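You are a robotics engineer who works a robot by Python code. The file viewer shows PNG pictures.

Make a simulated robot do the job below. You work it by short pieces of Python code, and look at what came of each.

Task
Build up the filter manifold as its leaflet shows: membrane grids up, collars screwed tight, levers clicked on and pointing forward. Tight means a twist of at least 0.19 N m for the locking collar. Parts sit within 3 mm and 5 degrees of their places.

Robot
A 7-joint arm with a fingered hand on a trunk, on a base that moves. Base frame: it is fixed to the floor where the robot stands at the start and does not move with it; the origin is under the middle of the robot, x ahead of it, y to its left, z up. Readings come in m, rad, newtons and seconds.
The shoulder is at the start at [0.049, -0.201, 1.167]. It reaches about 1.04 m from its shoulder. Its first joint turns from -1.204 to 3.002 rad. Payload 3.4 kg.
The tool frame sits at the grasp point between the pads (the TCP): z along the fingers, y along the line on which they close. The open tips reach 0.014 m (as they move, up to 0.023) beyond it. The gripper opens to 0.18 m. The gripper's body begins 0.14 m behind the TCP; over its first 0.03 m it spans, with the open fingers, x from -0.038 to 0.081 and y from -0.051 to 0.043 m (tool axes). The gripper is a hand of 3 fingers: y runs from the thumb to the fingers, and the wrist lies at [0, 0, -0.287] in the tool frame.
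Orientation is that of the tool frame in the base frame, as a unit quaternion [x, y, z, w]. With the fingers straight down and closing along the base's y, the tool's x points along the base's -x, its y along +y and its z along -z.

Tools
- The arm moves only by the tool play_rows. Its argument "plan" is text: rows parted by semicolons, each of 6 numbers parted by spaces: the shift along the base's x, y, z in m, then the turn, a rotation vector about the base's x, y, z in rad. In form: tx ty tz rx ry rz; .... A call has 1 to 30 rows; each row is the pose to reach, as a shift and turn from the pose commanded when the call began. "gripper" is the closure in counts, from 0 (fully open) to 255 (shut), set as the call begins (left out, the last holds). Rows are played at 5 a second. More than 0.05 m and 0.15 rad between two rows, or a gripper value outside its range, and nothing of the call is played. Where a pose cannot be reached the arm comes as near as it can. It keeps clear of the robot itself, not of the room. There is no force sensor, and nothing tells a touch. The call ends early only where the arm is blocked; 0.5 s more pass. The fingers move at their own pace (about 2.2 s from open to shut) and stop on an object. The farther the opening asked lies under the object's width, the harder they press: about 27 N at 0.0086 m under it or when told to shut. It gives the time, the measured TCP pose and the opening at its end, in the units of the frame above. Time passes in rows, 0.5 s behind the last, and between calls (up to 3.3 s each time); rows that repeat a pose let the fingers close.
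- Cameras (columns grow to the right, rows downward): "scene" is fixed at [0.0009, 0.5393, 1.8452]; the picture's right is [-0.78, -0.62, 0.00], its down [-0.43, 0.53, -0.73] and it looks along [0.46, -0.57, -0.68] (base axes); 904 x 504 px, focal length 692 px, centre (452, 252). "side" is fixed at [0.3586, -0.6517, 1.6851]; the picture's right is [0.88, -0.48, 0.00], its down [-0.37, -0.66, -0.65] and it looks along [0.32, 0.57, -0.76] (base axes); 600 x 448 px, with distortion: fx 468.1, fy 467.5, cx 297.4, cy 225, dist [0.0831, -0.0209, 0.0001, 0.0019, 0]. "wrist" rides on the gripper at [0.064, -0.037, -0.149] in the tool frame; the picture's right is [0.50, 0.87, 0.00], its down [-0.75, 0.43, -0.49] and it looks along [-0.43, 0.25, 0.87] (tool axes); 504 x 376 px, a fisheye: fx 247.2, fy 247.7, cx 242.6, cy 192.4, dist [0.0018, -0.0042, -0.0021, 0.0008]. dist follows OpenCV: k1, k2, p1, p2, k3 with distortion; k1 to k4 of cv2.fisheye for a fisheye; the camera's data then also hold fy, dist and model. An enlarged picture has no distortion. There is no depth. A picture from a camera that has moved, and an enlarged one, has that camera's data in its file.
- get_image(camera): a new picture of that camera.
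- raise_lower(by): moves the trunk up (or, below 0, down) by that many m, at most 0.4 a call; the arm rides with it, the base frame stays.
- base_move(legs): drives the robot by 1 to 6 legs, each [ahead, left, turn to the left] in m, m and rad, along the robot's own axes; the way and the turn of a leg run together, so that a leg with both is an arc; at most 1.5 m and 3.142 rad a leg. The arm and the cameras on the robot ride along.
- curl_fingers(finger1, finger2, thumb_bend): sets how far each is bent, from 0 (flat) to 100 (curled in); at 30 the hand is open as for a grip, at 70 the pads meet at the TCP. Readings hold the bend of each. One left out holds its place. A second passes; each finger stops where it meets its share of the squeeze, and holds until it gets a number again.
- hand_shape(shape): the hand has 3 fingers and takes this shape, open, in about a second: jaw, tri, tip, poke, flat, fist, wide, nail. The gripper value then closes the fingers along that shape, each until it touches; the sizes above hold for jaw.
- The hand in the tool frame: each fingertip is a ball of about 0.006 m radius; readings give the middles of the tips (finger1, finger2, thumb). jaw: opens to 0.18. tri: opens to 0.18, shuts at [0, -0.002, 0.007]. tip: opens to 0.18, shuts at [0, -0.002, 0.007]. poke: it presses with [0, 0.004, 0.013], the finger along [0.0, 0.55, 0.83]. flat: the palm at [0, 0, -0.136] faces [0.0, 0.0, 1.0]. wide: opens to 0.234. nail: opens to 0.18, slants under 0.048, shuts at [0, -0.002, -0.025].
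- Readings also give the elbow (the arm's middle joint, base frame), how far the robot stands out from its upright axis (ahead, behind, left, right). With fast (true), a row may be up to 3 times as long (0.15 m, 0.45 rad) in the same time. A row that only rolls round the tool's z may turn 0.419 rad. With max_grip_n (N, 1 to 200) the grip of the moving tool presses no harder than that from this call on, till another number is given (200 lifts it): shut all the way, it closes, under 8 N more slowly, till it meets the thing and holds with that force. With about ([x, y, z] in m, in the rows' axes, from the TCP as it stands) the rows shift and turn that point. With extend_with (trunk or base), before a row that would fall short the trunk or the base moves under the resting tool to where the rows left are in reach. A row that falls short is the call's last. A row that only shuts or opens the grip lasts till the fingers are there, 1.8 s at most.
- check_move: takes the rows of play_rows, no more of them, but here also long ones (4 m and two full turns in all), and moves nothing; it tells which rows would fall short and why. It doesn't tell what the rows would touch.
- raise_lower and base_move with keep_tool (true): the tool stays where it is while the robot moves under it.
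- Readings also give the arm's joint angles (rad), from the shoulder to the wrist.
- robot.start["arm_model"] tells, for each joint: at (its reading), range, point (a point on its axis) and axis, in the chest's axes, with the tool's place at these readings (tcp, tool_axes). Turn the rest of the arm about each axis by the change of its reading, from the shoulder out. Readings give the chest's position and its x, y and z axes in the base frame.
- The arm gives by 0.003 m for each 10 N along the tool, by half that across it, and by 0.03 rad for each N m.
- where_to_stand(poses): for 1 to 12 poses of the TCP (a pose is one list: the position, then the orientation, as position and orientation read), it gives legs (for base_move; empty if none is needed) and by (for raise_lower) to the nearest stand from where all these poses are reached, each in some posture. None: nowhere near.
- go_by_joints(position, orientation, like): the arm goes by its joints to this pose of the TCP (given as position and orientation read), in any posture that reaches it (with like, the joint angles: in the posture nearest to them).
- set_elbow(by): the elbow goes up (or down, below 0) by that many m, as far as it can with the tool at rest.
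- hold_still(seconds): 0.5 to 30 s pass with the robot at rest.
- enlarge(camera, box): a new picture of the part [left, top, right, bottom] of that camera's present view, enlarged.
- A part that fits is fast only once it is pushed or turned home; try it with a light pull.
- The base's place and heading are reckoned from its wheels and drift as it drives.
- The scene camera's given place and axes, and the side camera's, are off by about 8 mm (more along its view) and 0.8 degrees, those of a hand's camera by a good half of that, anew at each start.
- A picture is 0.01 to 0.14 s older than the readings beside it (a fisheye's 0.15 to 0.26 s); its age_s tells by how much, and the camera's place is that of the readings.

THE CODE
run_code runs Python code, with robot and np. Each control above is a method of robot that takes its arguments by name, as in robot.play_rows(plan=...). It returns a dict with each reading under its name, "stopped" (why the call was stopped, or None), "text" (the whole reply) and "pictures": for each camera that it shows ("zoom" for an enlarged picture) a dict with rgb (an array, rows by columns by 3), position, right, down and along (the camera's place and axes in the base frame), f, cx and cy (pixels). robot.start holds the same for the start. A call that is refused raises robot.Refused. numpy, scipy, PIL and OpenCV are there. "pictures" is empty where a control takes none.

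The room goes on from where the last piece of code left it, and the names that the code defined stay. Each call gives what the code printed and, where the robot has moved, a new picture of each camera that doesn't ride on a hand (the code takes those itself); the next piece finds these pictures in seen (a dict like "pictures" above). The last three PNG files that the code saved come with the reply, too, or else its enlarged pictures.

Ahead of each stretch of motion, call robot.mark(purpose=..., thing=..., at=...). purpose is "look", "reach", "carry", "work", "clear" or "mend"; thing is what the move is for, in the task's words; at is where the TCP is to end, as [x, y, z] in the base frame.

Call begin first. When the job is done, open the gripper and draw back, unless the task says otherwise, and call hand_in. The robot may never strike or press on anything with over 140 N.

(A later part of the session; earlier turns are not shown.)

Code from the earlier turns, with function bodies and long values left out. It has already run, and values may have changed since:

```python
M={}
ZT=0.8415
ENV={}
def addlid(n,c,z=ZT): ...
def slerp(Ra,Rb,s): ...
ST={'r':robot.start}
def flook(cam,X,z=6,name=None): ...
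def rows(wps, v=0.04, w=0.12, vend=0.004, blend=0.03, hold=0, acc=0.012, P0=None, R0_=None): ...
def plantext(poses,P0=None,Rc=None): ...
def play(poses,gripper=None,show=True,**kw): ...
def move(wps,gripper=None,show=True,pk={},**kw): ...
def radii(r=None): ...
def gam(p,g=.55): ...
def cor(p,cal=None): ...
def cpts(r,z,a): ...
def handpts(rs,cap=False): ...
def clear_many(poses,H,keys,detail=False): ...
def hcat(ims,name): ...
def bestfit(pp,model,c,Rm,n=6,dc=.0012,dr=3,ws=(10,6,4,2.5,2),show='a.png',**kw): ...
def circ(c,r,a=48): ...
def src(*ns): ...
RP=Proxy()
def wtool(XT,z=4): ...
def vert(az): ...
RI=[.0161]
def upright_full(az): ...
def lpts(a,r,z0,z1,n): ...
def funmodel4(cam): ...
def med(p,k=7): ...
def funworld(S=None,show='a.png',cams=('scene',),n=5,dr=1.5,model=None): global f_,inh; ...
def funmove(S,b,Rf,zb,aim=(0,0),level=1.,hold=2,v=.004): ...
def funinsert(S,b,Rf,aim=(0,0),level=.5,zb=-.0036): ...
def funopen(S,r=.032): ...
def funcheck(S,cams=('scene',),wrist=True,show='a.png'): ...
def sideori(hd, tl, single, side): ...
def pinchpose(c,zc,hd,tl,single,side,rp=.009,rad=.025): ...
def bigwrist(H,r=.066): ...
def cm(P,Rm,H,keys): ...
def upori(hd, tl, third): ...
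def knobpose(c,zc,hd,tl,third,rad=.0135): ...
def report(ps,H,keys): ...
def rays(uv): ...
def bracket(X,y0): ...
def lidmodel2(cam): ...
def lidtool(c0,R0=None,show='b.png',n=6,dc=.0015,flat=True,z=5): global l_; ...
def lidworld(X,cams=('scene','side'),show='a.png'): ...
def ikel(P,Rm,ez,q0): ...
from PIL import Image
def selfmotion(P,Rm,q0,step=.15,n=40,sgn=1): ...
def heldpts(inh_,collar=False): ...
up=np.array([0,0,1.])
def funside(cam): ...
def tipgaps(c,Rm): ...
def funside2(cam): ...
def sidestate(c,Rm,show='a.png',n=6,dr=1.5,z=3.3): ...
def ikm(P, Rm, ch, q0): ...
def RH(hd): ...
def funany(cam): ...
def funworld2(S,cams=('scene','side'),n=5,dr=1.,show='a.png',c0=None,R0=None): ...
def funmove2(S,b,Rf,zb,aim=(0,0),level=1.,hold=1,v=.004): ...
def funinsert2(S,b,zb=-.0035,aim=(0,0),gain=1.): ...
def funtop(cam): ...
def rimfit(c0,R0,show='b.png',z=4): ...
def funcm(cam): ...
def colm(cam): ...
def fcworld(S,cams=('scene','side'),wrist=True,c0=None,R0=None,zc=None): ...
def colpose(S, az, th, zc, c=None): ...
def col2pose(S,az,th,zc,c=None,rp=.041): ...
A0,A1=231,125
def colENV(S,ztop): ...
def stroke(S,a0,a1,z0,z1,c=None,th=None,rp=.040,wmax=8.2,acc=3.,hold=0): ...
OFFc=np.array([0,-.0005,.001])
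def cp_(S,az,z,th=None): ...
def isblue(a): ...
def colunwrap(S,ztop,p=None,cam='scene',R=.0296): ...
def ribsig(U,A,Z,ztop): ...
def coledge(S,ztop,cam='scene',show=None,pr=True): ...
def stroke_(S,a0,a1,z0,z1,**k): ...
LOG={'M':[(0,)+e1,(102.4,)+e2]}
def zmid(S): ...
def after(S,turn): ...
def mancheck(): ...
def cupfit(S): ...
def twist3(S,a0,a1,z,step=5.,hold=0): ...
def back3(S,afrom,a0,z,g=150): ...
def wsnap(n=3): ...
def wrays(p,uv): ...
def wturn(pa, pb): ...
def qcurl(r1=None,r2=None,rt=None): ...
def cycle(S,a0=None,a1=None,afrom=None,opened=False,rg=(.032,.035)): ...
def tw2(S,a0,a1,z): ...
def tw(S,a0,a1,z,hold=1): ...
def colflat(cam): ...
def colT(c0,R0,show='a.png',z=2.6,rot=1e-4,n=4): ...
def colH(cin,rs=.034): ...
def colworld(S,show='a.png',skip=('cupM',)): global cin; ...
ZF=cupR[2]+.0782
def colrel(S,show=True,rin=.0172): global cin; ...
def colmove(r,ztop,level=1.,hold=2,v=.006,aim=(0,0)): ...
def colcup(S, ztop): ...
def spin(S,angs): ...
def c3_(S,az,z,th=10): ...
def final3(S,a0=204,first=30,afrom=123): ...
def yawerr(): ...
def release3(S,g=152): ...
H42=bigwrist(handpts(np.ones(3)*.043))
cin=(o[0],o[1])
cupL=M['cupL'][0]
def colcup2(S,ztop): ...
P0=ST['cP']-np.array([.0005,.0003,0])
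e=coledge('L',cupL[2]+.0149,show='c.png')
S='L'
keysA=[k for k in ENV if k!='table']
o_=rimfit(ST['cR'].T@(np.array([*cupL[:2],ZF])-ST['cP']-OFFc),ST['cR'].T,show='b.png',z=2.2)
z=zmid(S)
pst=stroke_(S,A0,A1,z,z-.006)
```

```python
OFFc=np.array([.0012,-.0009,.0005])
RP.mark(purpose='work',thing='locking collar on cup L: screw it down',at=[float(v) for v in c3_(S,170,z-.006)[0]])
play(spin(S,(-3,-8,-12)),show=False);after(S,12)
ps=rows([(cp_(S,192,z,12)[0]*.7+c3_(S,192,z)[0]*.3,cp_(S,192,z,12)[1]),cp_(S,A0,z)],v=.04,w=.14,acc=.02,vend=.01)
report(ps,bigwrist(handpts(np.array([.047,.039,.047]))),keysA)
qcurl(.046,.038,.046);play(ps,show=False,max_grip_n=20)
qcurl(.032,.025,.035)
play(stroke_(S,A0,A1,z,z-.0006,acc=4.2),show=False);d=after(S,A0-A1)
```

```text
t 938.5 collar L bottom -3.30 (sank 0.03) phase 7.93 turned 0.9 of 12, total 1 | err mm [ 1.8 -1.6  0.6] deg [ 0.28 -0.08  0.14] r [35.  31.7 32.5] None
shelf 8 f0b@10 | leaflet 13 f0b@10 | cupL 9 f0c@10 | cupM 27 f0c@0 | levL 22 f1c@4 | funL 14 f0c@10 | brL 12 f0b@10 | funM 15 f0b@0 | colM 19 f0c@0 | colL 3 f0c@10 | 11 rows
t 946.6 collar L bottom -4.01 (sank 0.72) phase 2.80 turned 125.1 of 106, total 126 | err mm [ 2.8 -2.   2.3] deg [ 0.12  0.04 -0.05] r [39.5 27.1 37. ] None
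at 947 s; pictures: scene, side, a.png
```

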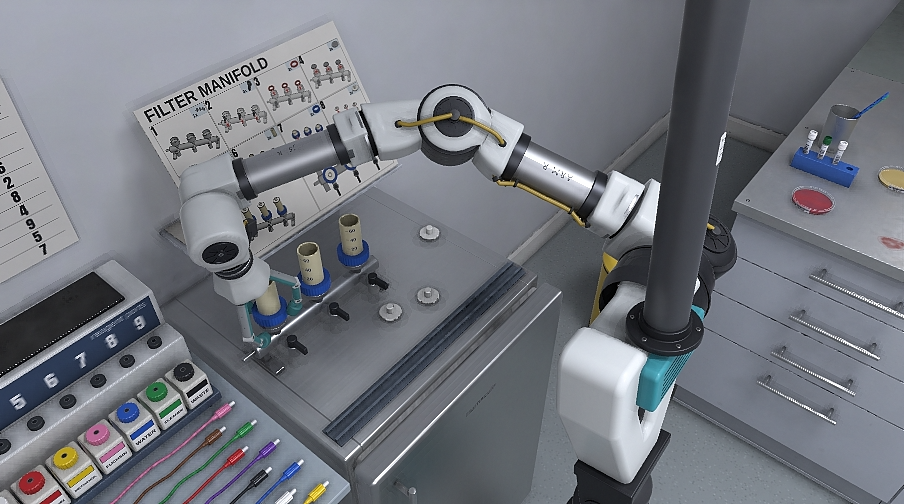

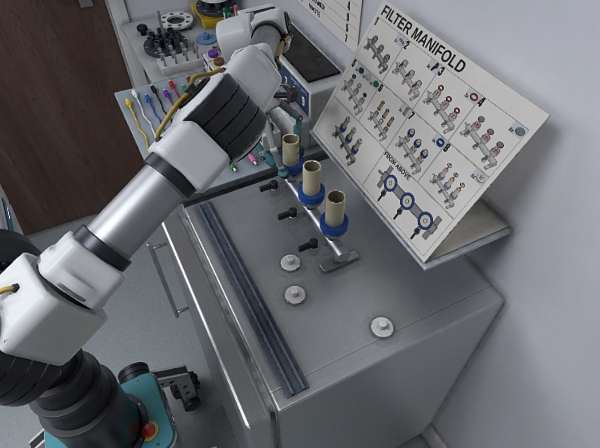

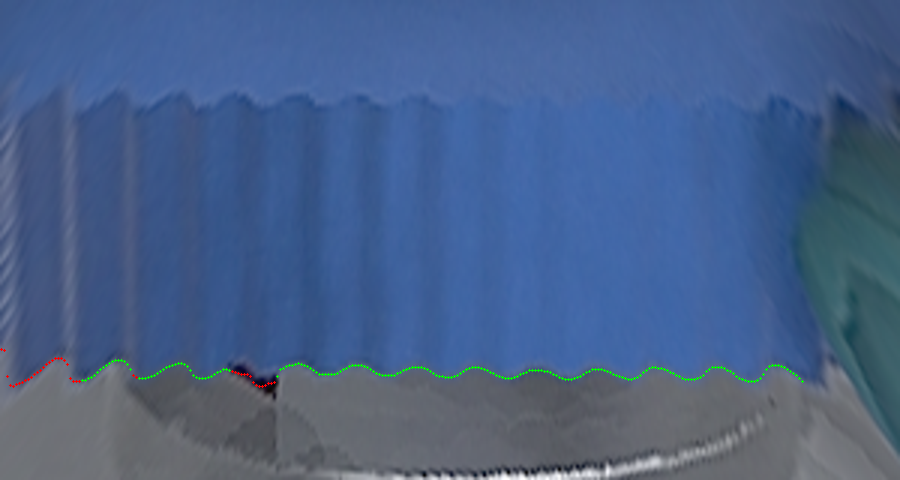

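```python
LOG[S][-1]=(116.,)+LOG[S][-1][1:]
for i in range(8):
    d=cycle(S)
    if d<90: break
print('by height',(LOG[S][0][1]-LOG[S][-1][1])/2*360)
```

```text
t 955.2 collar L bottom -4.63 (sank 0.61) phase 3.06 turned 109.7 of 106, total 226 | err mm [ 2.3 -1.9  1.7] deg [-0.36  0.01 -0.17] r [35.7 27.1 39.1] None
t 964.1 collar L bottom -5.24 (sank 0.61) phase 4.66 turned 108.4 of 106, total 334 | err mm [ 0.8 -2.3  3. ] deg [ 0.14 -0.14 -0.19] r [36.9 27.1 38.5] None
t 972.9 collar L bottom -5.84 (sank 0.60) phase 7.75 turned 106.9 of 106, total 441 | err mm [ 2.5 -1.6  1.1] deg [-0.11  0.25 -0.26] r [37.9 27.1 39.2] None
t 981.8 collar L bottom -6.44 (sank 0.60) phase 9.29 turned 108.5 of 106, total 550 | err mm [ 2.3 -2.9 -0.3] deg [-0.06  0.22  0.08] r [36.9 27.1 38.8] None
t 990.8 collar L bottom -7.07 (sank 0.63) phase 9.13 turned 110.2 of 106, total 660 | err mm [ 1.8 -1.8  1.3] deg [-0.02  0.02 -0.22] r [35.8 27.1 38.4] None
t 1000.0 collar L bottom -7.63 (sank 0.56) phase 8.72 turned 100.4 of 106, total 760 | err mm [ 3.1 -1.3  0.6] deg [-0.12  0.11 -0.08] r [39.1 27.1 37.3] None
t 1008.7 collar L bottom -8.25 (sank 0.61) phase 9.43 turned 109.3 of 106, total 869 | err mm [ 3.  -2.9  1.2] deg [ 0.14  0.2  -0.15] r [37.1 27.1 39. ] None
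t 1017.6 collar L bottom -8.81 (sank 0.56) phase 3.42 turned 106.0 of 106, total 975 | err mm [ 2.5 -3.4  0.9] deg [ 0.07 -0.08 -0.36] r [37.8 27.1 38.8] None
by height 997.0669041711799
at 1018 s; pictures: scene, side, a.png
```

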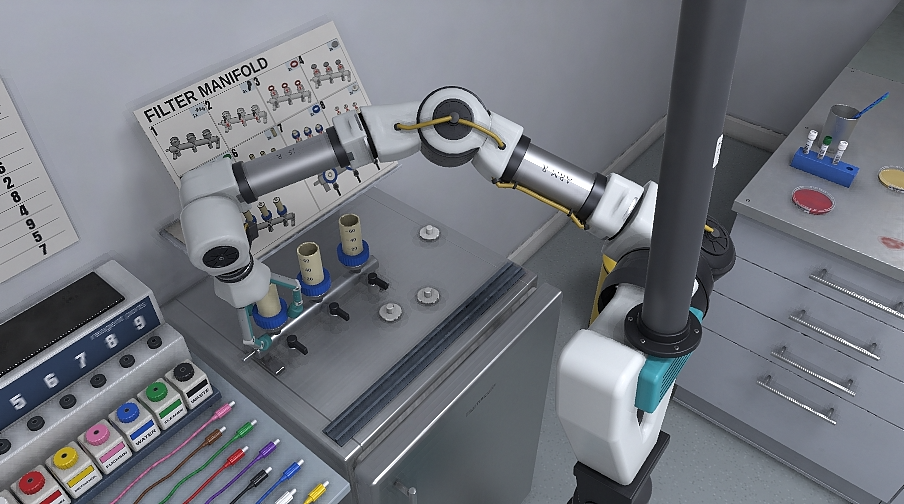

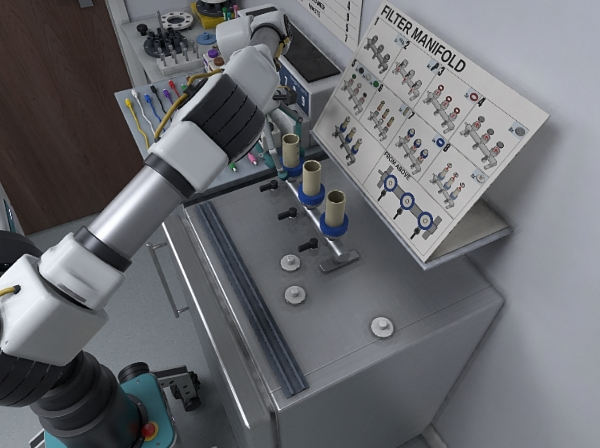

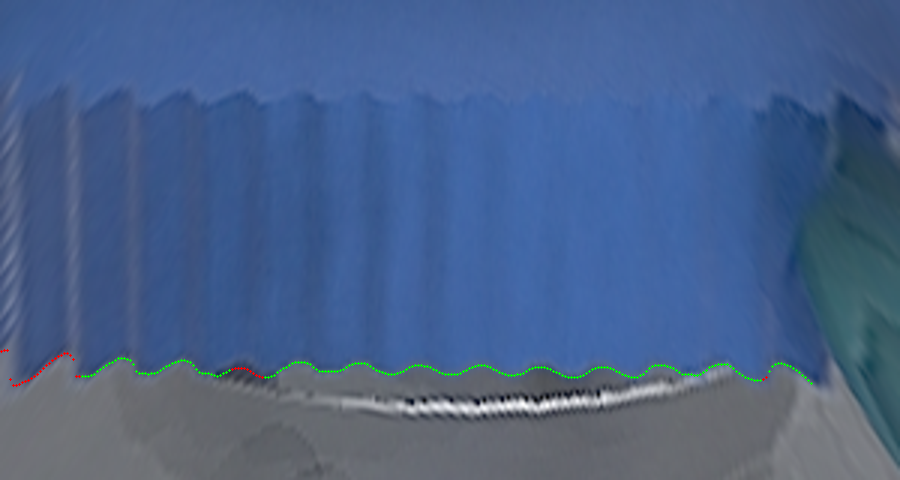

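```python
d=cycle(S,a0=195)
z=final3(S,a0=203,first=20,afrom=125)
```

```text
t 1024.9 collar L bottom -9.25 (sank 0.44) phase 8.10 turned 75.3 of 70, total 1051 | err mm [ 1.4 -2.9  0.9] deg [ 0.12  0.2  -0.07] r [38.7 27.1 38.7] None
shelf 7 f0b@14 | leaflet 12 f0b@14 | cupL 8 f0c@8 | valveL 30 f1c@8 | cupM 27 f0c@7 | levL 14 f1c@8 | funL 14 f2c@0 | brL 16 f0b@14 | funM 16 f0b@8 | colM 19 f0c@7 | colL 3 f0c@8 | 15 rows
shelf 9 f2b@0 | leaflet 17 f0b@8 | funL 16 f0c@8 | funM 10 f0b@2 | 9 rows
t 1029.5 collar L bottom -9.25 mm phase 8.13 amp 0.32 slope -0.12 n 240
(array([0.0345, 0.0324, 0.0321]), array([0.0063, 0.0068, 0.006 ]))
t 1032.3 collar L bottom -9.31 (sank 0.06) phase 1.65 turned 16.5 of 20, total 1067 | err mm [ 1.6 -1.4  0.3] deg [-0.04  0.27  0.56] r [34.7 31.8 32.1] None
at 1032 s; pictures: scene, side, a.png
```

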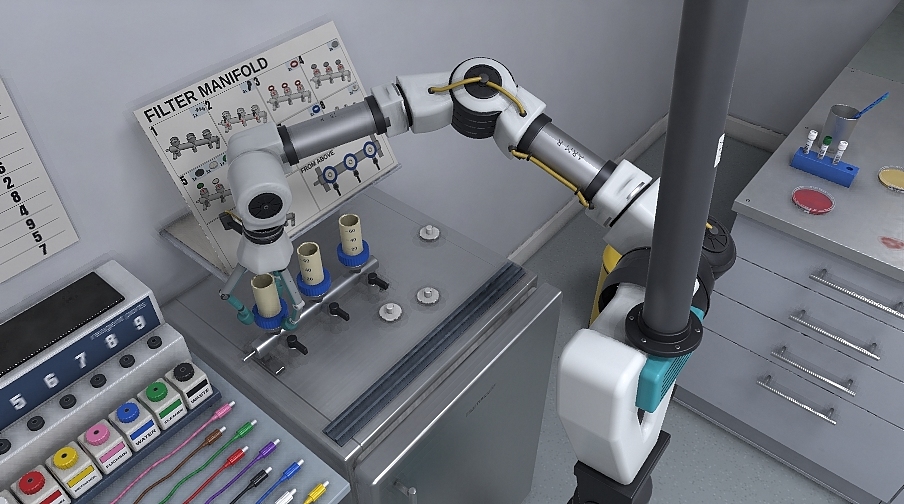

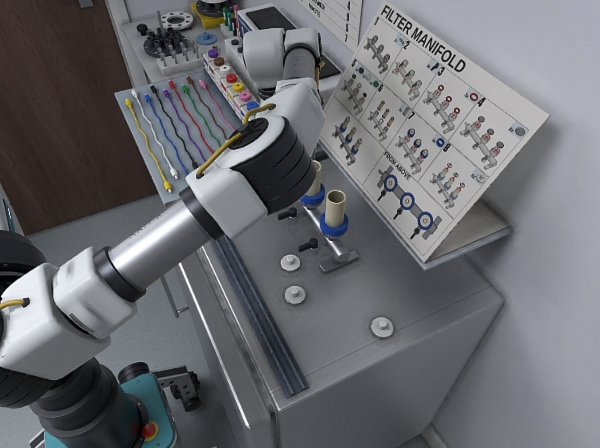

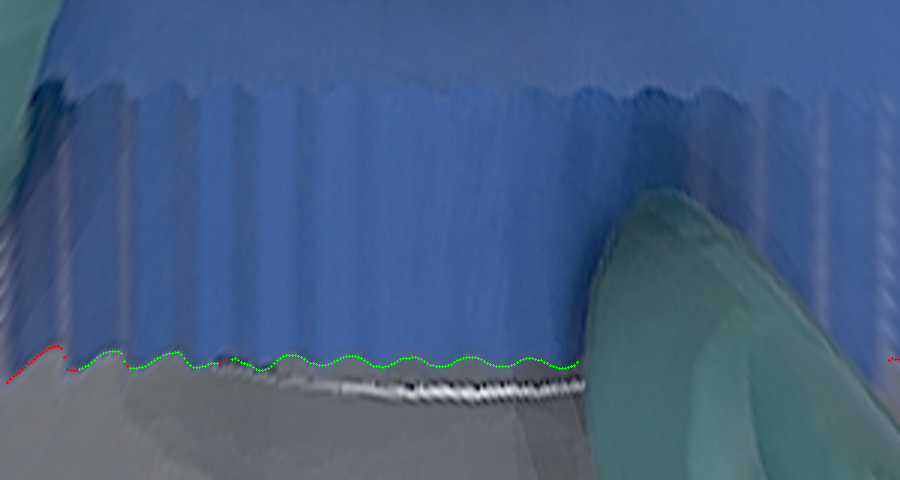

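```python
still=0
for a in (183,177,171,165,159):
    d=tw(S,a,a-6,z);alast=a-6
    still=still+1 if d<2 and yawerr()>.45 else 0
    if still>=2 or yawerr()>1.: break
```

```text
t 1033.1 az 177 bottom -9.33 phase 5.82 turned 5.83 of 6 | err mm [ 1.7 -1.5  0.6] deg [0.08 0.15 0.77] r [33.7 31.8 32.1]
t 1034.3 az 171 bottom -9.35 phase 9.29 turned 6.53 of 6 | err mm [ 1.9 -1.5  0.5] deg [-0.05  0.2   0.5 ] r [34.3 31.8 32.1]
t 1035.5 az 165 bottom -9.36 phase 9.01 turned 0.28 of 6 | err mm [ 2.8 -2.1  0.4] deg [0.04 0.27 0.61] r [34.5 31.8 32.1]
t 1036.7 az 159 bottom -9.29 phase 9.05 turned -0.04 of 6 | err mm [-1.7 -1.9  0.7] deg [-0.12  0.54  0.45] r [27.4 28.  35.9]
at 1037 s; pictures: scene, side, a.png
```

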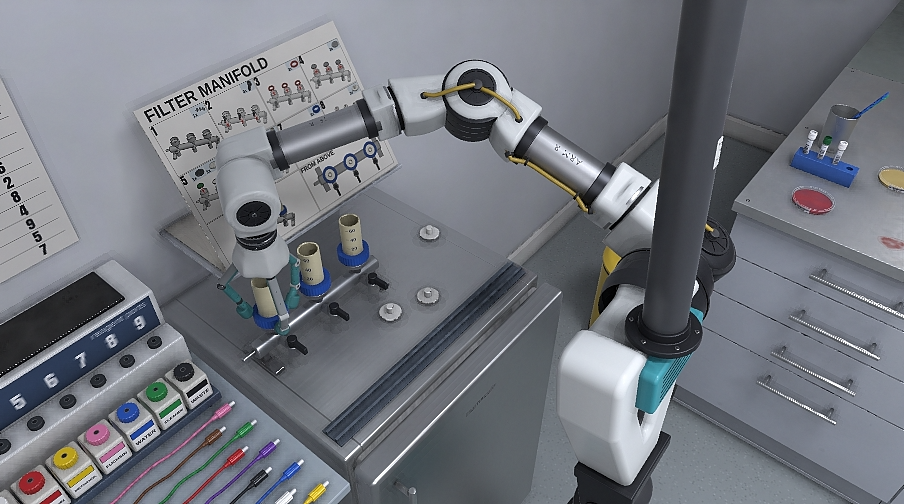

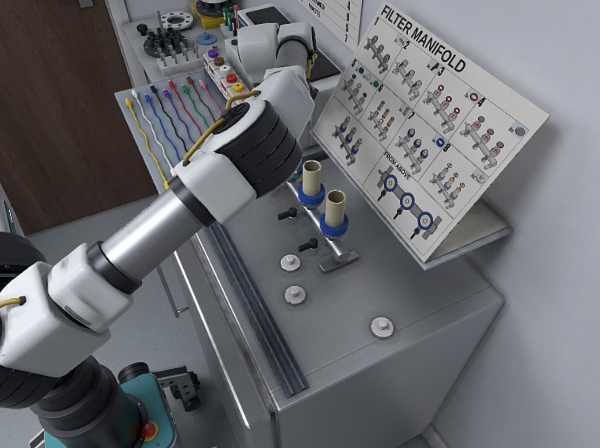

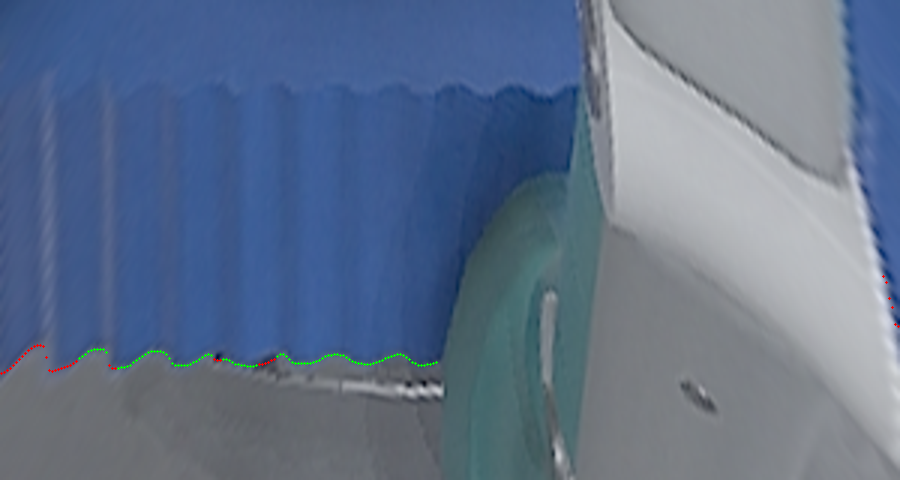

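```python
RP.mark(purpose='clear',thing='locking collar on cup L',at=[float(v) for v in ST['cP']])
wa=wsnap();Image.fromarray(wa['rgb']).resize((1008,752)).save('/tmp/c.png')
play([(ST['cP'],ST['cR'])]*3,gripper=152);print(radii())
for s_ in 'LMR': coledge(s_,M['cup'+s_][0][2]+.009)
print([ (s_,LOG[s_][0]) for s_ in 'LMR'])
colENV('L',cupL[2]+.009)
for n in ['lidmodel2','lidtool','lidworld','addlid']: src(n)
print([(k,M[k]) for k in M if k.startswith('lid')])
```

```text
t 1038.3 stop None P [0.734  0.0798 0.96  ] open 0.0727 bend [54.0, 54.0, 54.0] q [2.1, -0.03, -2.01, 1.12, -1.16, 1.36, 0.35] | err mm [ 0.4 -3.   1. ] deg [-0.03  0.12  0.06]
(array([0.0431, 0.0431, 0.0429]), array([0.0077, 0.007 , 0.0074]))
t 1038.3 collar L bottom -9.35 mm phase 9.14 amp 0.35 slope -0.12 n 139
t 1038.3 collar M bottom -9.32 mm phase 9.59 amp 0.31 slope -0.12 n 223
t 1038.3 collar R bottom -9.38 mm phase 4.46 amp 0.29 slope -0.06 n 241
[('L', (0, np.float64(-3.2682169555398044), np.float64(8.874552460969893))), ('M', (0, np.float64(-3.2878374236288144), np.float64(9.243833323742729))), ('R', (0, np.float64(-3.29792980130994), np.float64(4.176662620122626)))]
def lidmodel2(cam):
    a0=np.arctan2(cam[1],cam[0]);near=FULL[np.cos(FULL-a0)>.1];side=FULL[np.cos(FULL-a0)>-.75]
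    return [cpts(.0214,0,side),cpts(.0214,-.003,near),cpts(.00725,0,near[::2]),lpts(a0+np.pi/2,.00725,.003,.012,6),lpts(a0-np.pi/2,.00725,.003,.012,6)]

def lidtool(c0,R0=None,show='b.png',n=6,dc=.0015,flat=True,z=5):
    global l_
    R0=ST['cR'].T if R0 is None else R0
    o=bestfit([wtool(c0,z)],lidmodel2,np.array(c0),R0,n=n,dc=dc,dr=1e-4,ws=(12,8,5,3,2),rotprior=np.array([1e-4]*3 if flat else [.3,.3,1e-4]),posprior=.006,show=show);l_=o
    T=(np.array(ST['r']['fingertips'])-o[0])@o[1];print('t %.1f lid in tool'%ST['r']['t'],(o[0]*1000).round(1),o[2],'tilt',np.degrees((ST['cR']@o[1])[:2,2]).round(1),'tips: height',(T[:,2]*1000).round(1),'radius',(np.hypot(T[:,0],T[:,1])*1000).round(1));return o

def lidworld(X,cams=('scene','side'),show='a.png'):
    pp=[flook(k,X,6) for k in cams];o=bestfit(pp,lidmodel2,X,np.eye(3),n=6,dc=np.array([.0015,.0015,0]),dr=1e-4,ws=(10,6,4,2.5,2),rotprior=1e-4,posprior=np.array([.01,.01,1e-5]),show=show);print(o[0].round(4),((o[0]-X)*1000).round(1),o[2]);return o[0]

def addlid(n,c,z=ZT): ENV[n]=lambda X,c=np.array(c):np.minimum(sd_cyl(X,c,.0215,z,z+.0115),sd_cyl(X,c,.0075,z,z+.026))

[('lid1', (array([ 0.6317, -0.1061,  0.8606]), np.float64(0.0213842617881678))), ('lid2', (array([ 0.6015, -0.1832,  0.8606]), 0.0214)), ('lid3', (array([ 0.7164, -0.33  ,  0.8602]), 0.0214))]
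at 1038 s; pictures: scene, side, c.png
```

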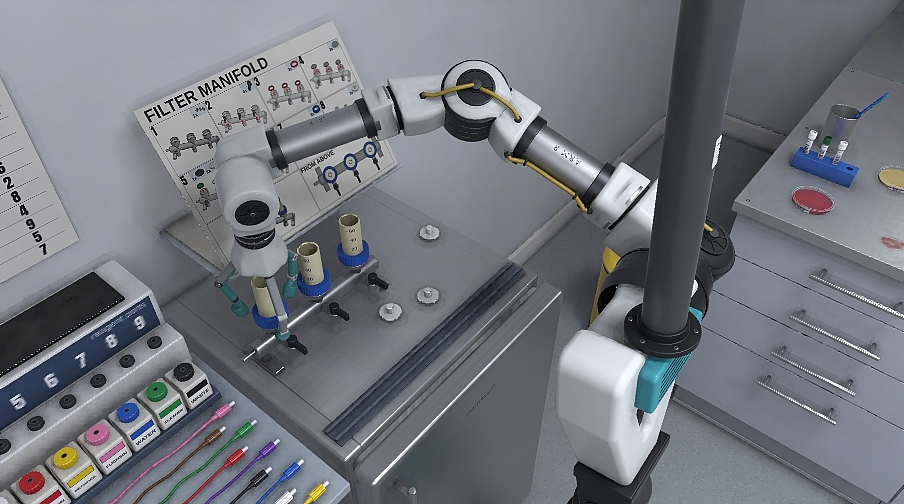

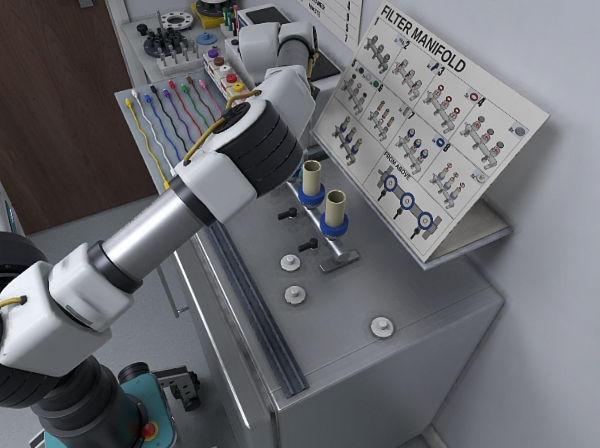

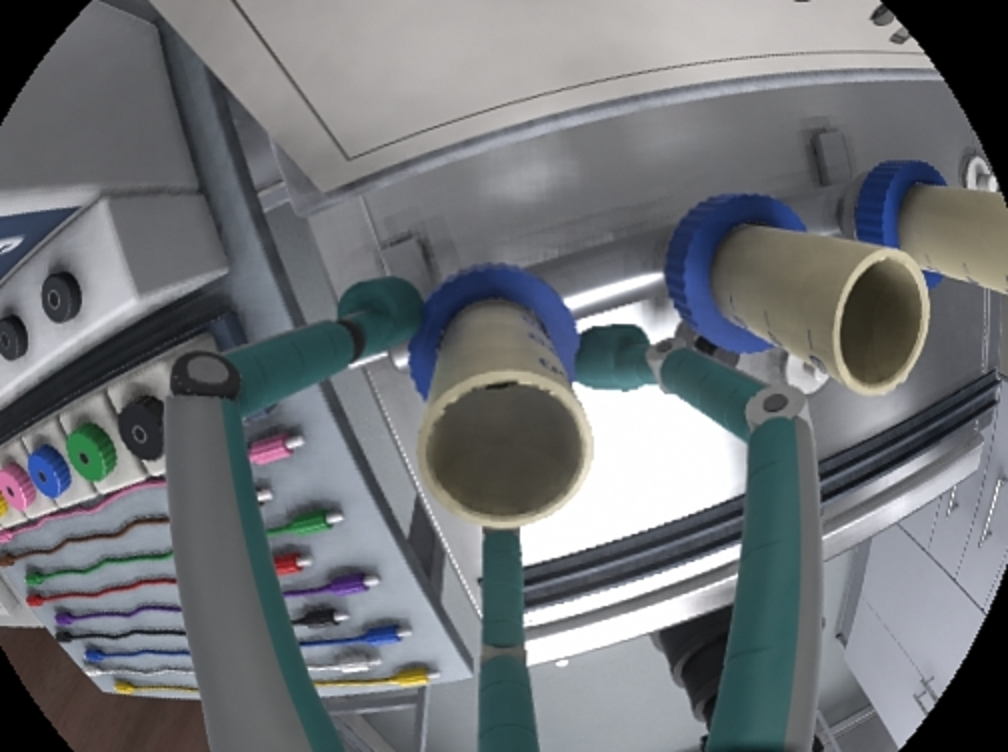

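```python
print(ST['r']['fingertips'])
for k in ('lid1','lid2','lid3'):
    X=M[k][0].copy();X[2]=ZT+.0107;M[k]=(lidworld(X,show={'lid1':'a.png','lid2':'b.png','lid3':'c.png'}[k]),.0214);addlid(k,M[k][0])
keysA=[k for k in ENV if k!='table'];H22=bigwrist(handpts(np.ones(3)*.023))
for k in ('lid1','lid2','lid3'):
    c=M[k][0];out=[]
    for az in range(98,260,10):
        ps=[(c+[0,0,.0088+.007+h],vert(az)) for h in (0,.02,.04,.06,.1)]
        m=min(clear_many(ps,H22,[x for x in keysA if x not in (k,'table2')],True));out.append('%d:%.0f %s'%(az,m[0],m[1]))
    print(k,' | '.join(out))
```

```text
[[0.037, 0.0222, 0.0077], [-0.0372, 0.0218, 0.007], [0.0003, -0.0429, 0.0074]]
[ 0.6319 -0.1061  0.8606] [ 0.2 -0.   0. ] (152, 0.85)
[ 0.6016 -0.1833  0.8606] [ 0.1 -0.1  0. ] (137, 0.85)
[ 0.7161 -0.3298  0.8605] [-0.3  0.1 -0. ] (153, 0.92)
lid1 98:-9 valveR | 108:-13 levR | 118:-8 valveR | 128:0 valveR | 138:9 levR | 148:12 funR | 158:1 funR | 168:-6 funR | 178:-5 funR | 188:-3 levR | 198:-6 levR | 208:-9 levR | 218:-9 valveR | 228:-13 levR | 238:-8 valveR | 248:0 valveR | 258:9 levR
lid2 98:34 lid1 | 108:38 lid1 | 118:41 brR | 128:41 brR | 138:38 levR | 148:28 levR | 158:20 levR | 168:15 levR | 178:14 levR | 188:19 levR | 198:28 levR | 208:30 lid1 | 218:34 lid1 | 228:38 lid1 | 238:42 lid1 | 248:43 foot-1 | 258:38 levR
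lid3 98:15 shelf | 108:4 shelf | 118:-4 shelf | 128:-3 shelf | 138:-0 shelf | 148:4 shelf | 158:11 brR | 168:9 leaflet | 178:-3 leaflet | 188:-5 leaflet | 198:-2 leaflet | 208:3 leaflet | 218:9 leaflet | 228:4 shelf | 238:-4 shelf | 248:-3 shelf | 258:-0 shelf
at 1038 s; pictures: a.png, b.png, c.png
```

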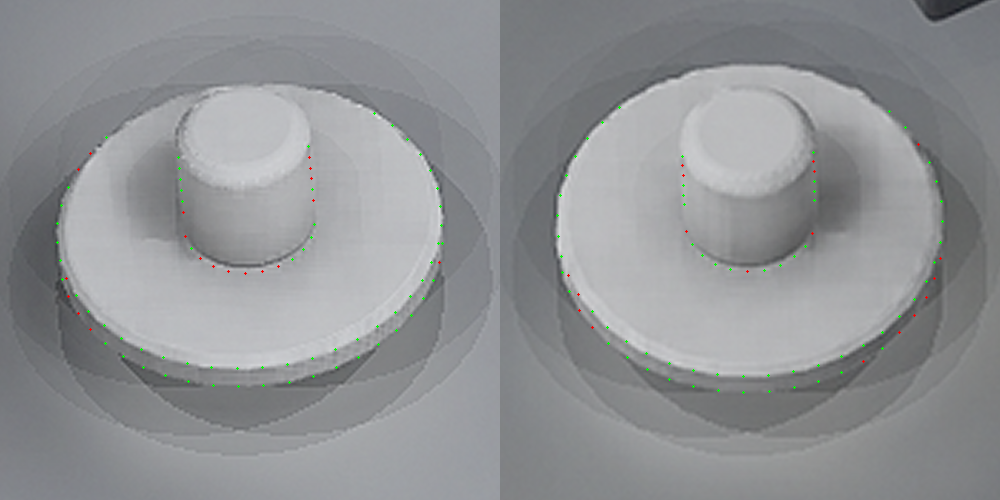

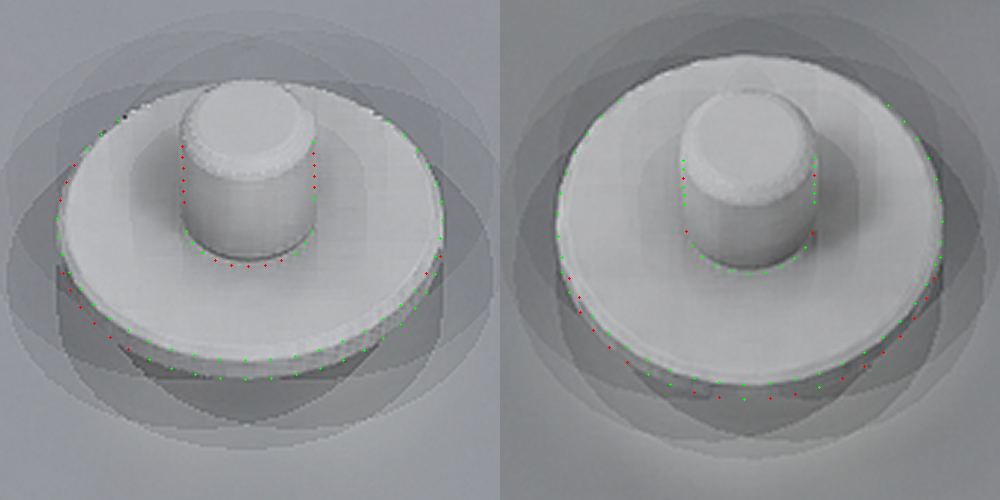

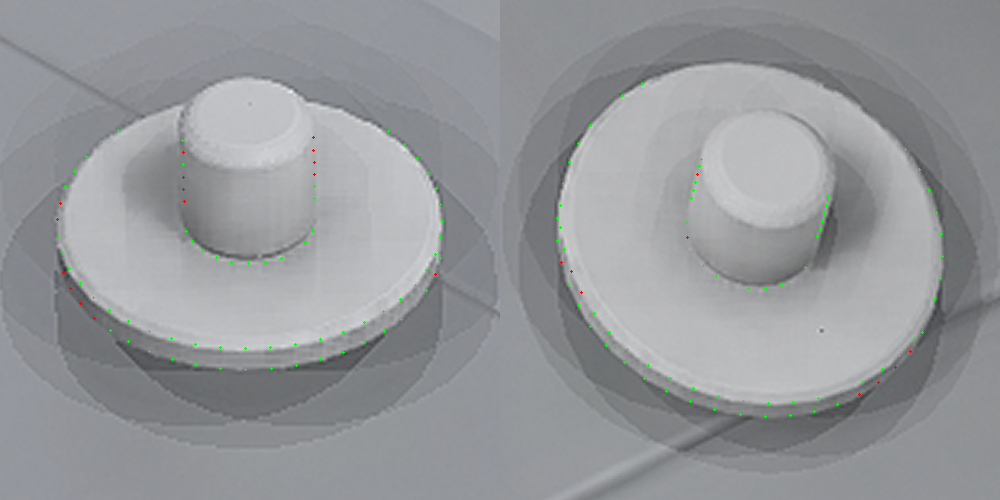

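```python
OFFc=np.array([.0003,-.0006,.0008])
def lidgrip(k,az): return M[k][0]+[0,0,.0088+.007]-OFFc,vert(az)
Pg,Rg=lidgrip('lid1',143)
e159=np.array([np.cos(np.radians(163)),np.sin(np.radians(163)),0])
p1=rows([(ST['cP']+up*.03,slerp(ST['cR'],vert(162),.3)),(ST['cP']+up*.036+e159*.075,vert(160))],v=.035,acc=.012,vend=.025)
report(p1,H42,keysA)
p2=rows([(np.array([.62,.03,.985]),vert(152)),(Pg+up*.075+[-.004,.004,0],Rg),(Pg+up*.025,Rg)],P0=p1[-1][0],R0_=p1[-1][1],v=.04,acc=.014,hold=2)
report(p2[:5],H42,keysA);report(p2,H22,keysA)
m1=min(clear_many(p1,H42,keysA,True));m2=min(clear_many(p2[:5],H42,keysA,True)+clear_many(p2,H22,keysA,True));print(m1,m2)
if min(m1[0],m2[0])>5:
    play(p1)
    RP.mark(purpose='reach',thing='first lid, by its knob',at=[float(v) for v in Pg])
    play(p2,gripper=210);print(radii())
    o=lidtool(ST['cR'].T@(M['lid1'][0]-ST['cP']-OFFc),z=4)
```

```text
shelf 17 f2b@0 | leaflet 27 f2b@0 | cupL 13 f1c@0 | funL 12 f2c@2 | funM 10 f0b@0 | colM 22 f0c@0 | colL 7 f0c@0 | 5 rows
funL 23 f2b@1 | funM 21 f2b@4 | colM 29 f2c@4 | 5 rows
cupR 24 f2b@9 | valveR 16 f2c@9 | lid1 17 f0c@9 | levR 12 f2c@8 | funL 28 f2b@1 | funR 27 f2a@9 | funM 26 f2a@4 | colR 19 f2b@9 | 12 rows
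(6.8, 'colL', 'f0c') (12.3, 'levR', 'f2c')
t 1039.8 stop None P [0.6639 0.1025 0.9941] open 0.0726 bend [54.0, 54.0, 54.0] q [2.12, 0.0, -1.92, 1.19, -1.04, 1.44, 0.38] | err mm [ 2.  -2.2 -0.9] deg [ 0.16 -0.2  -0.07]
t 1042.3 stop None P [ 0.6328 -0.1076  0.9014] open 0.031 bend [63.0, 63.0, 63.0] q [2.12, 0.51, -2.09, 1.73, -1.22, 1.24, 0.67] | err mm [ 1.2 -2.1  0.8] deg [ 0.03 -0.16 -0.12]
(array([0.0222, 0.0212, 0.0223]), array([0.0067, 0.0073, 0.0071]))
t 1042.3 lid in tool [-1.  -1.3 39.8] (44, 0.82) tilt [-0.  0.] tips: height [33.1 32.5 32.7] radius [23.8 21.1 21.1]
at 1042 s; pictures: scene, side, b.png
```

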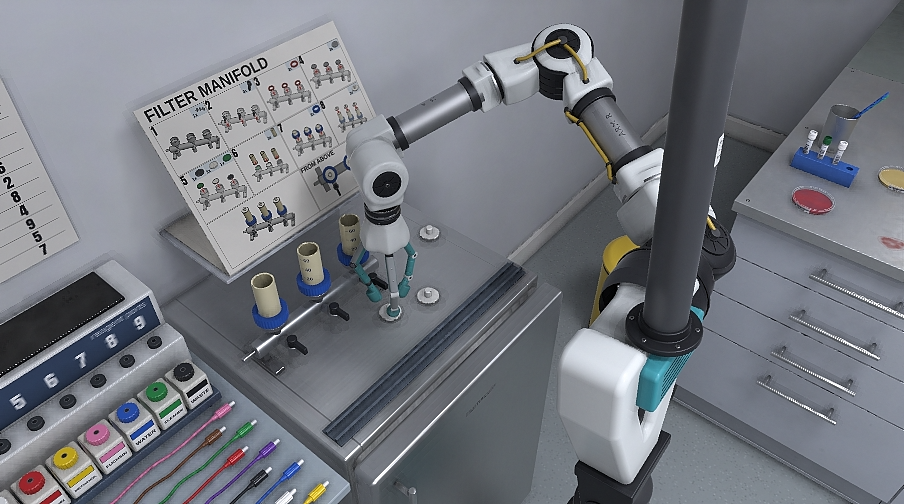

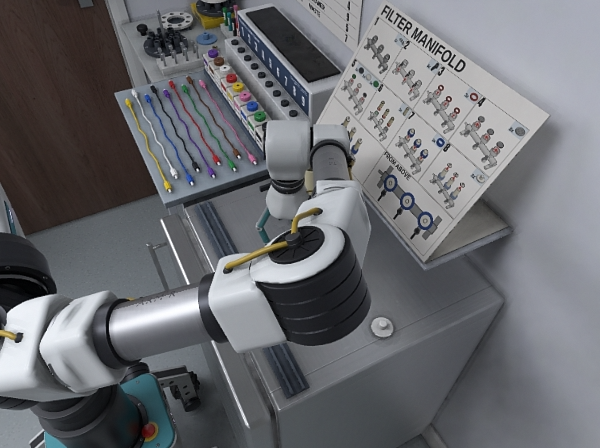

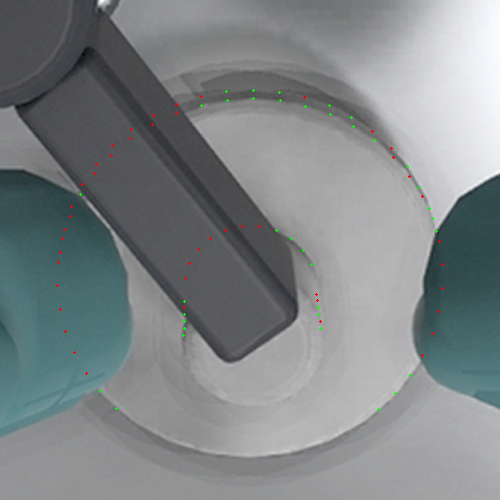

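```python
Pg=ST['cP']+ST['cR']@np.array([o[0][0],o[0][1],0])*.85-up*.0247
ps=rows([(Pg+up*.01,Rg),(Pg,Rg)],v=.01,acc=.005,vend=.003);report(ps,H22,keysA)
play(ps)
play([(Pg,Rg)],gripper=255,max_grip_n=10);print(radii())
o=lidtool(np.array([0,0,.0155]),z=4)
lin=(np.array([0,0,.0155]),ST['cR'].T)
def lidH(lin,rs=.012):
    H=handpts(np.ones(3)*rs);P=np.concatenate([circ(np.zeros(3),.0199,20)+[0,0,-.0015],circ(np.zeros(3),.0145,16)+[0,0,-.0092]])@lin[1].T+lin[0]
    return bigwrist((np.r_[H[0],P],np.r_[H[1],np.ones(len(P))*.0015],H[2]+['held']*len(P)))
ENV.pop('lid1');keysA=[k for k in ENV if k!='table']
ftL=np.array([*cupL[:2],ZF])
Rl_=vert(160);Pc=ftL+[0,0,.0107+.008]-Rl_@lin[0]-np.array([.0012,-.0009,.0005])
w=[(Pg+[-.006,.002,.02],Rg),(Pg+[-.016,.008,.08],Rg),(np.array([.65,.01,1.062]),vert(152)),(Pc+[-.025,-.015,.014],Rl_),(Pc,Rl_)]
ps=rows(w,v=.04,w=.13,acc=.007,vend=.003,hold=2);report(ps,lidH(lin),keysA)
```

```text
tube 29 f2b@4 | cupR 22 f2a@3 | valveR 15 f2c@1 | lid1 2 f0c@4 | levR 15 f2c@0 | table2 13 f0c@4 | funR 16 cam@4 | colR 17 f2a@1 | 5 rows
t 1043.7 stop None P [ 0.6354 -0.1053  0.876 ] open 0.031 bend [63.0, 63.0, 63.0] q [2.08, 0.5, -2.1, 1.72, -1.25, 1.21, 0.68] | err mm [ 3.1 -1.   0.1] deg [ 0.03 -0.16 -0.12]
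t 1045.1 stop None P [ 0.6353 -0.1053  0.8759] open 0.0122 bend [68.0, 67.0, 68.0] q [2.08, 0.5, -2.1, 1.72, -1.25, 1.21, 0.68] | err mm [ 3. -1.  0.] deg [ 0.03 -0.16 -0.12]
(array([0.0117, 0.0119, 0.0093]), array([0.0066, 0.0071, 0.0061]))
t 1045.1 lid in tool [-0.1 -1.  12.4] (30, 0.73) tilt [0. 0.] tips: height [5.8 5.3 6.3] radius [12.4 12.3  8.3]
cupR 26 f2a@0 | valveR 15 f2b@0 | levR 9 held@2 | funL 7 held@15 | table2 6 held@0 | funR 19 cam@0 | colR 22 f2a@0 | 18 rows
at 1045 s; pictures: scene, side, b.png
```

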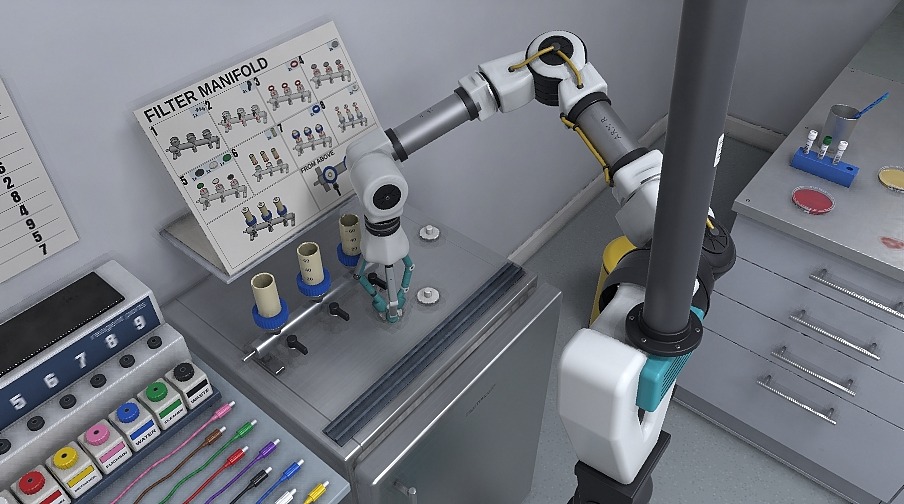

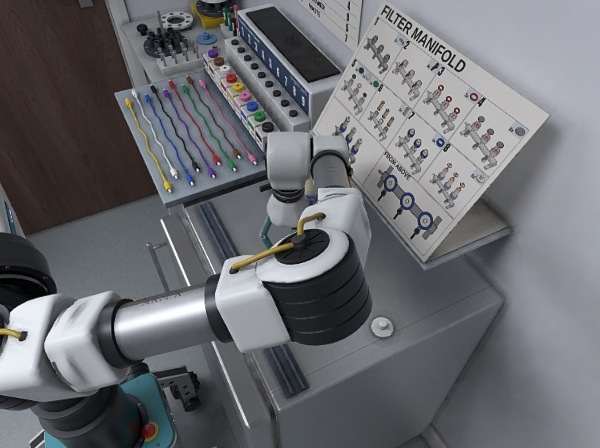

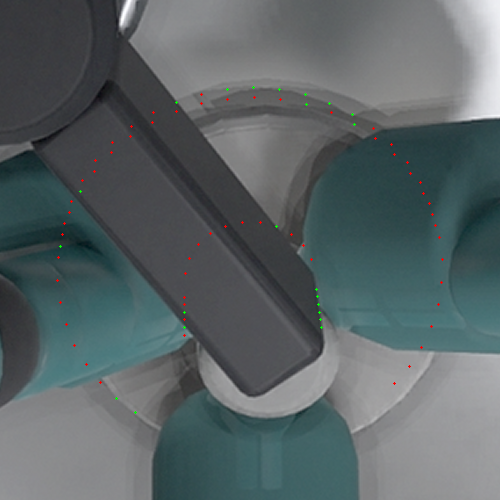

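```python
RP.mark(purpose='carry',thing='lid onto the funnel in cup L',at=[float(v) for v in Pc-up*.0157])
play(ps);print(radii())
p=wtool(lin[0],3.5);pS=flook('scene',ftL+[0,0,.01],6);pD=flook('side',ftL+[0,0,.01],6)
hcat([gam(p,.8),gam(pS,.7)[:,200:704],np.array(Image.fromarray(gam(pD,.7)).resize((675,504)))[:,85:589]],'c.png')
```

```text
t 1048.8 stop None P [0.7364 0.0809 1.064 ] open 0.0121 bend [68.0, 68.0, 68.0] q [2.13, -0.06, -1.92, 0.82, -1.0, 1.62, 0.13] | err mm [ 1.4 -1.3  0.8] deg [ 0.15  0.05 -0.07]
(array([0.0117, 0.0114, 0.0093]), array([0.0066, 0.0069, 0.0061]))
at 1049 s; pictures: scene, side, c.png
```

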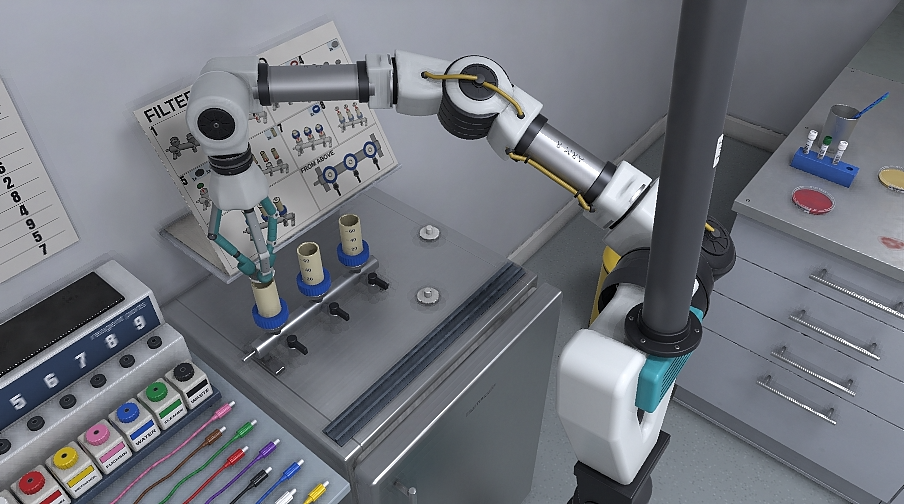

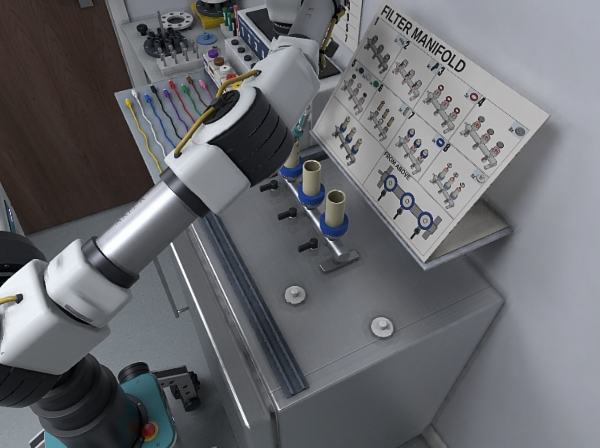

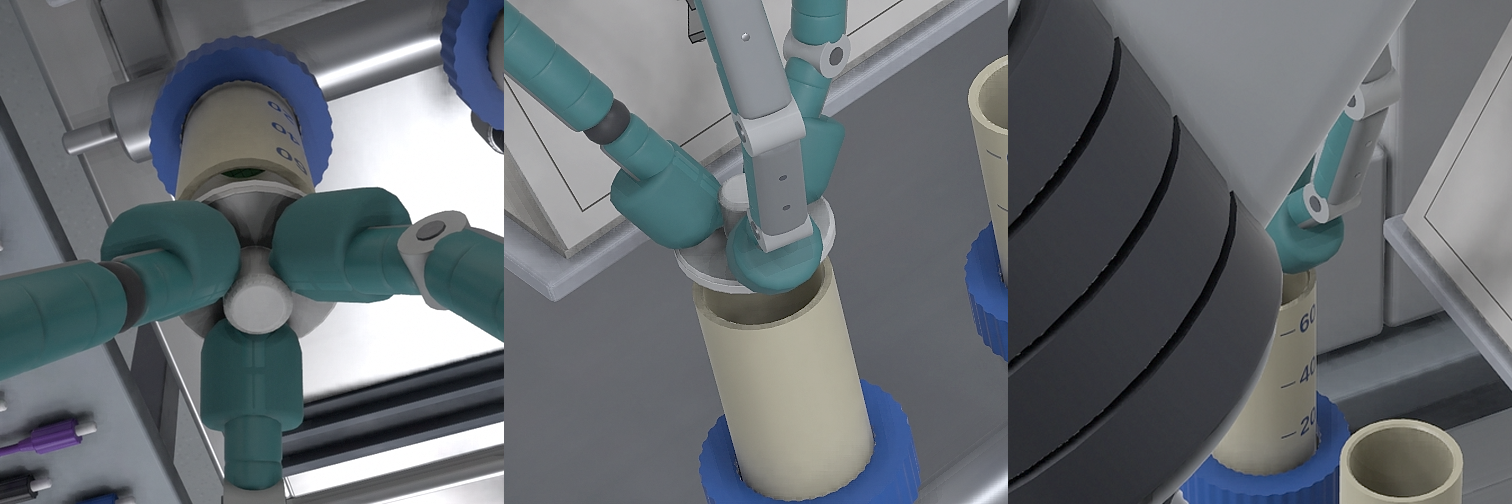

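```python
def unhidden(XT,camT,pad=.001):
    # points (tool frame) not hidden by the fingers as seen from camT
    Hp=handpts(radii()[0],True);m=np.array([n[0]=='f' or n.startswith('cap') for n in Hp[2]]);C,Rr=Hp[0][m],Hp[1][m]+pad
    d=camT-XT;L=np.linalg.norm(d,axis=1);d=d/L[:,None];v=C[None]-XT[:,None];t=np.clip((v*d[:,None]).sum(2),0,L[:,None]);dist=np.linalg.norm(v-t[...,None]*d[:,None],axis=2)
    return (dist>Rr[None]).all(1)
F5=np.radians(np.arange(0,360,4.))
def lidrel(S,show=True):
    global lin
    Rw=ST['cR'];Pw=ST['cP']+OFFc;ft=np.array([*M['cup'+S][0][:2],ZF]);out=[]
    for cam in ('wrist','scene'):
        if cam=='wrist': p=wtool(lin[0]+lin[1]@[0,0,-.012],3.3);toF=lambda X:X;RF=np.eye(3);camT=np.array(cor(p)['position'])
        else: p=flook('scene',ft,6);toF=lambda X:Pw+Rw@X;RF=Rw;camT=Rw.T@(np.array(cor(p)['position'])-Pw)
        def lm(c_):
            a0=np.arctan2(c_[1],c_[0]);cs=np.cos(F5-a0);o_=[]
            for X,T in [cpts(.0212,-.0004,F5[cs<.1]),cpts(.0213,-.003,F5[cs>-.05]),cpts(.0071,.0143,F5[cs<0][::2])]:
                v=unhidden(X@lin[1].T+lin[0],camT)
                if v.sum()>1: o_.append((X[v],T[v]))
            return o_
        ol=bestfit([p],lm,toF(lin[0]),RF@lin[1],n=6,dc=.0008,dr=1e-4,ws=(9,6,4,2.5),rotprior=.02 if cam=='wrist' else .004,posprior=.002,show=('a.png' if cam=='wrist' else 'b.png') if show else None)
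        if cam=='wrist': lin=(ol[0],ol[1])
        f0=Rw.T@(ft-Pw)
        def fm(c_):
            a0=np.arctan2(c_[1],c_[0]);d=np.hypot(c_[0],c_[1]);da=np.arccos(.019/d);o_=[];cs=np.cos(F5-a0)
            for X,T in [cpts(.019,0,F5[cs>0]),cpts(RI[0]+.0006,0,F5[cs>0]),lpts(a0+da,.019,-.06,-.002,30),lpts(a0-da,.019,-.06,-.002,30),cpts(.0296,-.0692,F5[cs>.1][::2])]:
                XT=X@Rw+f0;v=unhidden(XT,camT);XL=(XT-lin[0])@lin[1];cL=(camT-lin[0])@lin[1]
                for zz,rr_ in ((0,.0222),(-.003,.0222),(-.0107,.0165)):
                    s=(zz-XL[:,2])/(cL[2]-XL[:,2]);v&=(s<0)|(np.linalg.norm((XL+(cL-XL)*s[:,None])[:,:2],axis=1)>rr_)
                if v.sum()>1: o_.append((X[v],T[v]))
            return o_[:-1] if len(o_)>3 else o_
        of=bestfit([p],fm,toF(f0),RF@Rw.T,n=6,dc=.0008,dr=1e-4,ws=(8,5,3,2),rotprior=2e-3,posprior=.0015,show=('c.png' if cam=='wrist' else None) if show else None)
        r=ol[0]-of[0];v=of[0]-np.array(cor(p)['position']);v/=np.linalg.norm(v)
        if cam=='wrist': r,v=Rw@r,Rw@v
        out.append((r,v,ol[2],of[2]))
    (r1,v1,*q1),(r2,v2,*q2)=out;zp=(Pw+Rw@lin[0]-ft)[2]
    A=np.r_[np.eye(3)-np.outer(v1,v1),np.eye(3)-np.outer(v2,v2),[[0,0,.2]]];y=np.r_[A[:3]@r1,A[3:6]@r2,.2*zp];r=np.linalg.lstsq(A,y,rcond=None)[0]
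    print('t %.1f lid-funnel mm'%ST['r']['t'],(r*1000).round(2),'res',((A@r-y)*1000).round(2),'wrist',(r1*1000).round(1),q1,'scene',(r2*1000).round(1),q2,'in tool',(lin[0]*1000).round(1),'tilt',np.degrees((Rw@lin[1])[:2,2]).round(2));return r
OFFc=np.array([.0012,-.0009,.0005]);lin=(np.array([0,0,.015]),ST['cR'].T)
rr=lidrel('L')
```

```text
t 1048.8 lid-funnel mm [-1.49 -0.6  20.56] res [ 0.01  0.17  0.01 -0.01 -0.17  0.08 -0.47] wrist [-1.1 -0.9 21.5] [(54, 0.96), (85, 0.95)] scene [-3.   0.5 22.1] [(44, 0.91), (148, 0.97)] in tool [-0.2  1.4 11.3] tilt [-2.94  0.02]
at 1049 s; pictures: a.png, c.png, b.png
```

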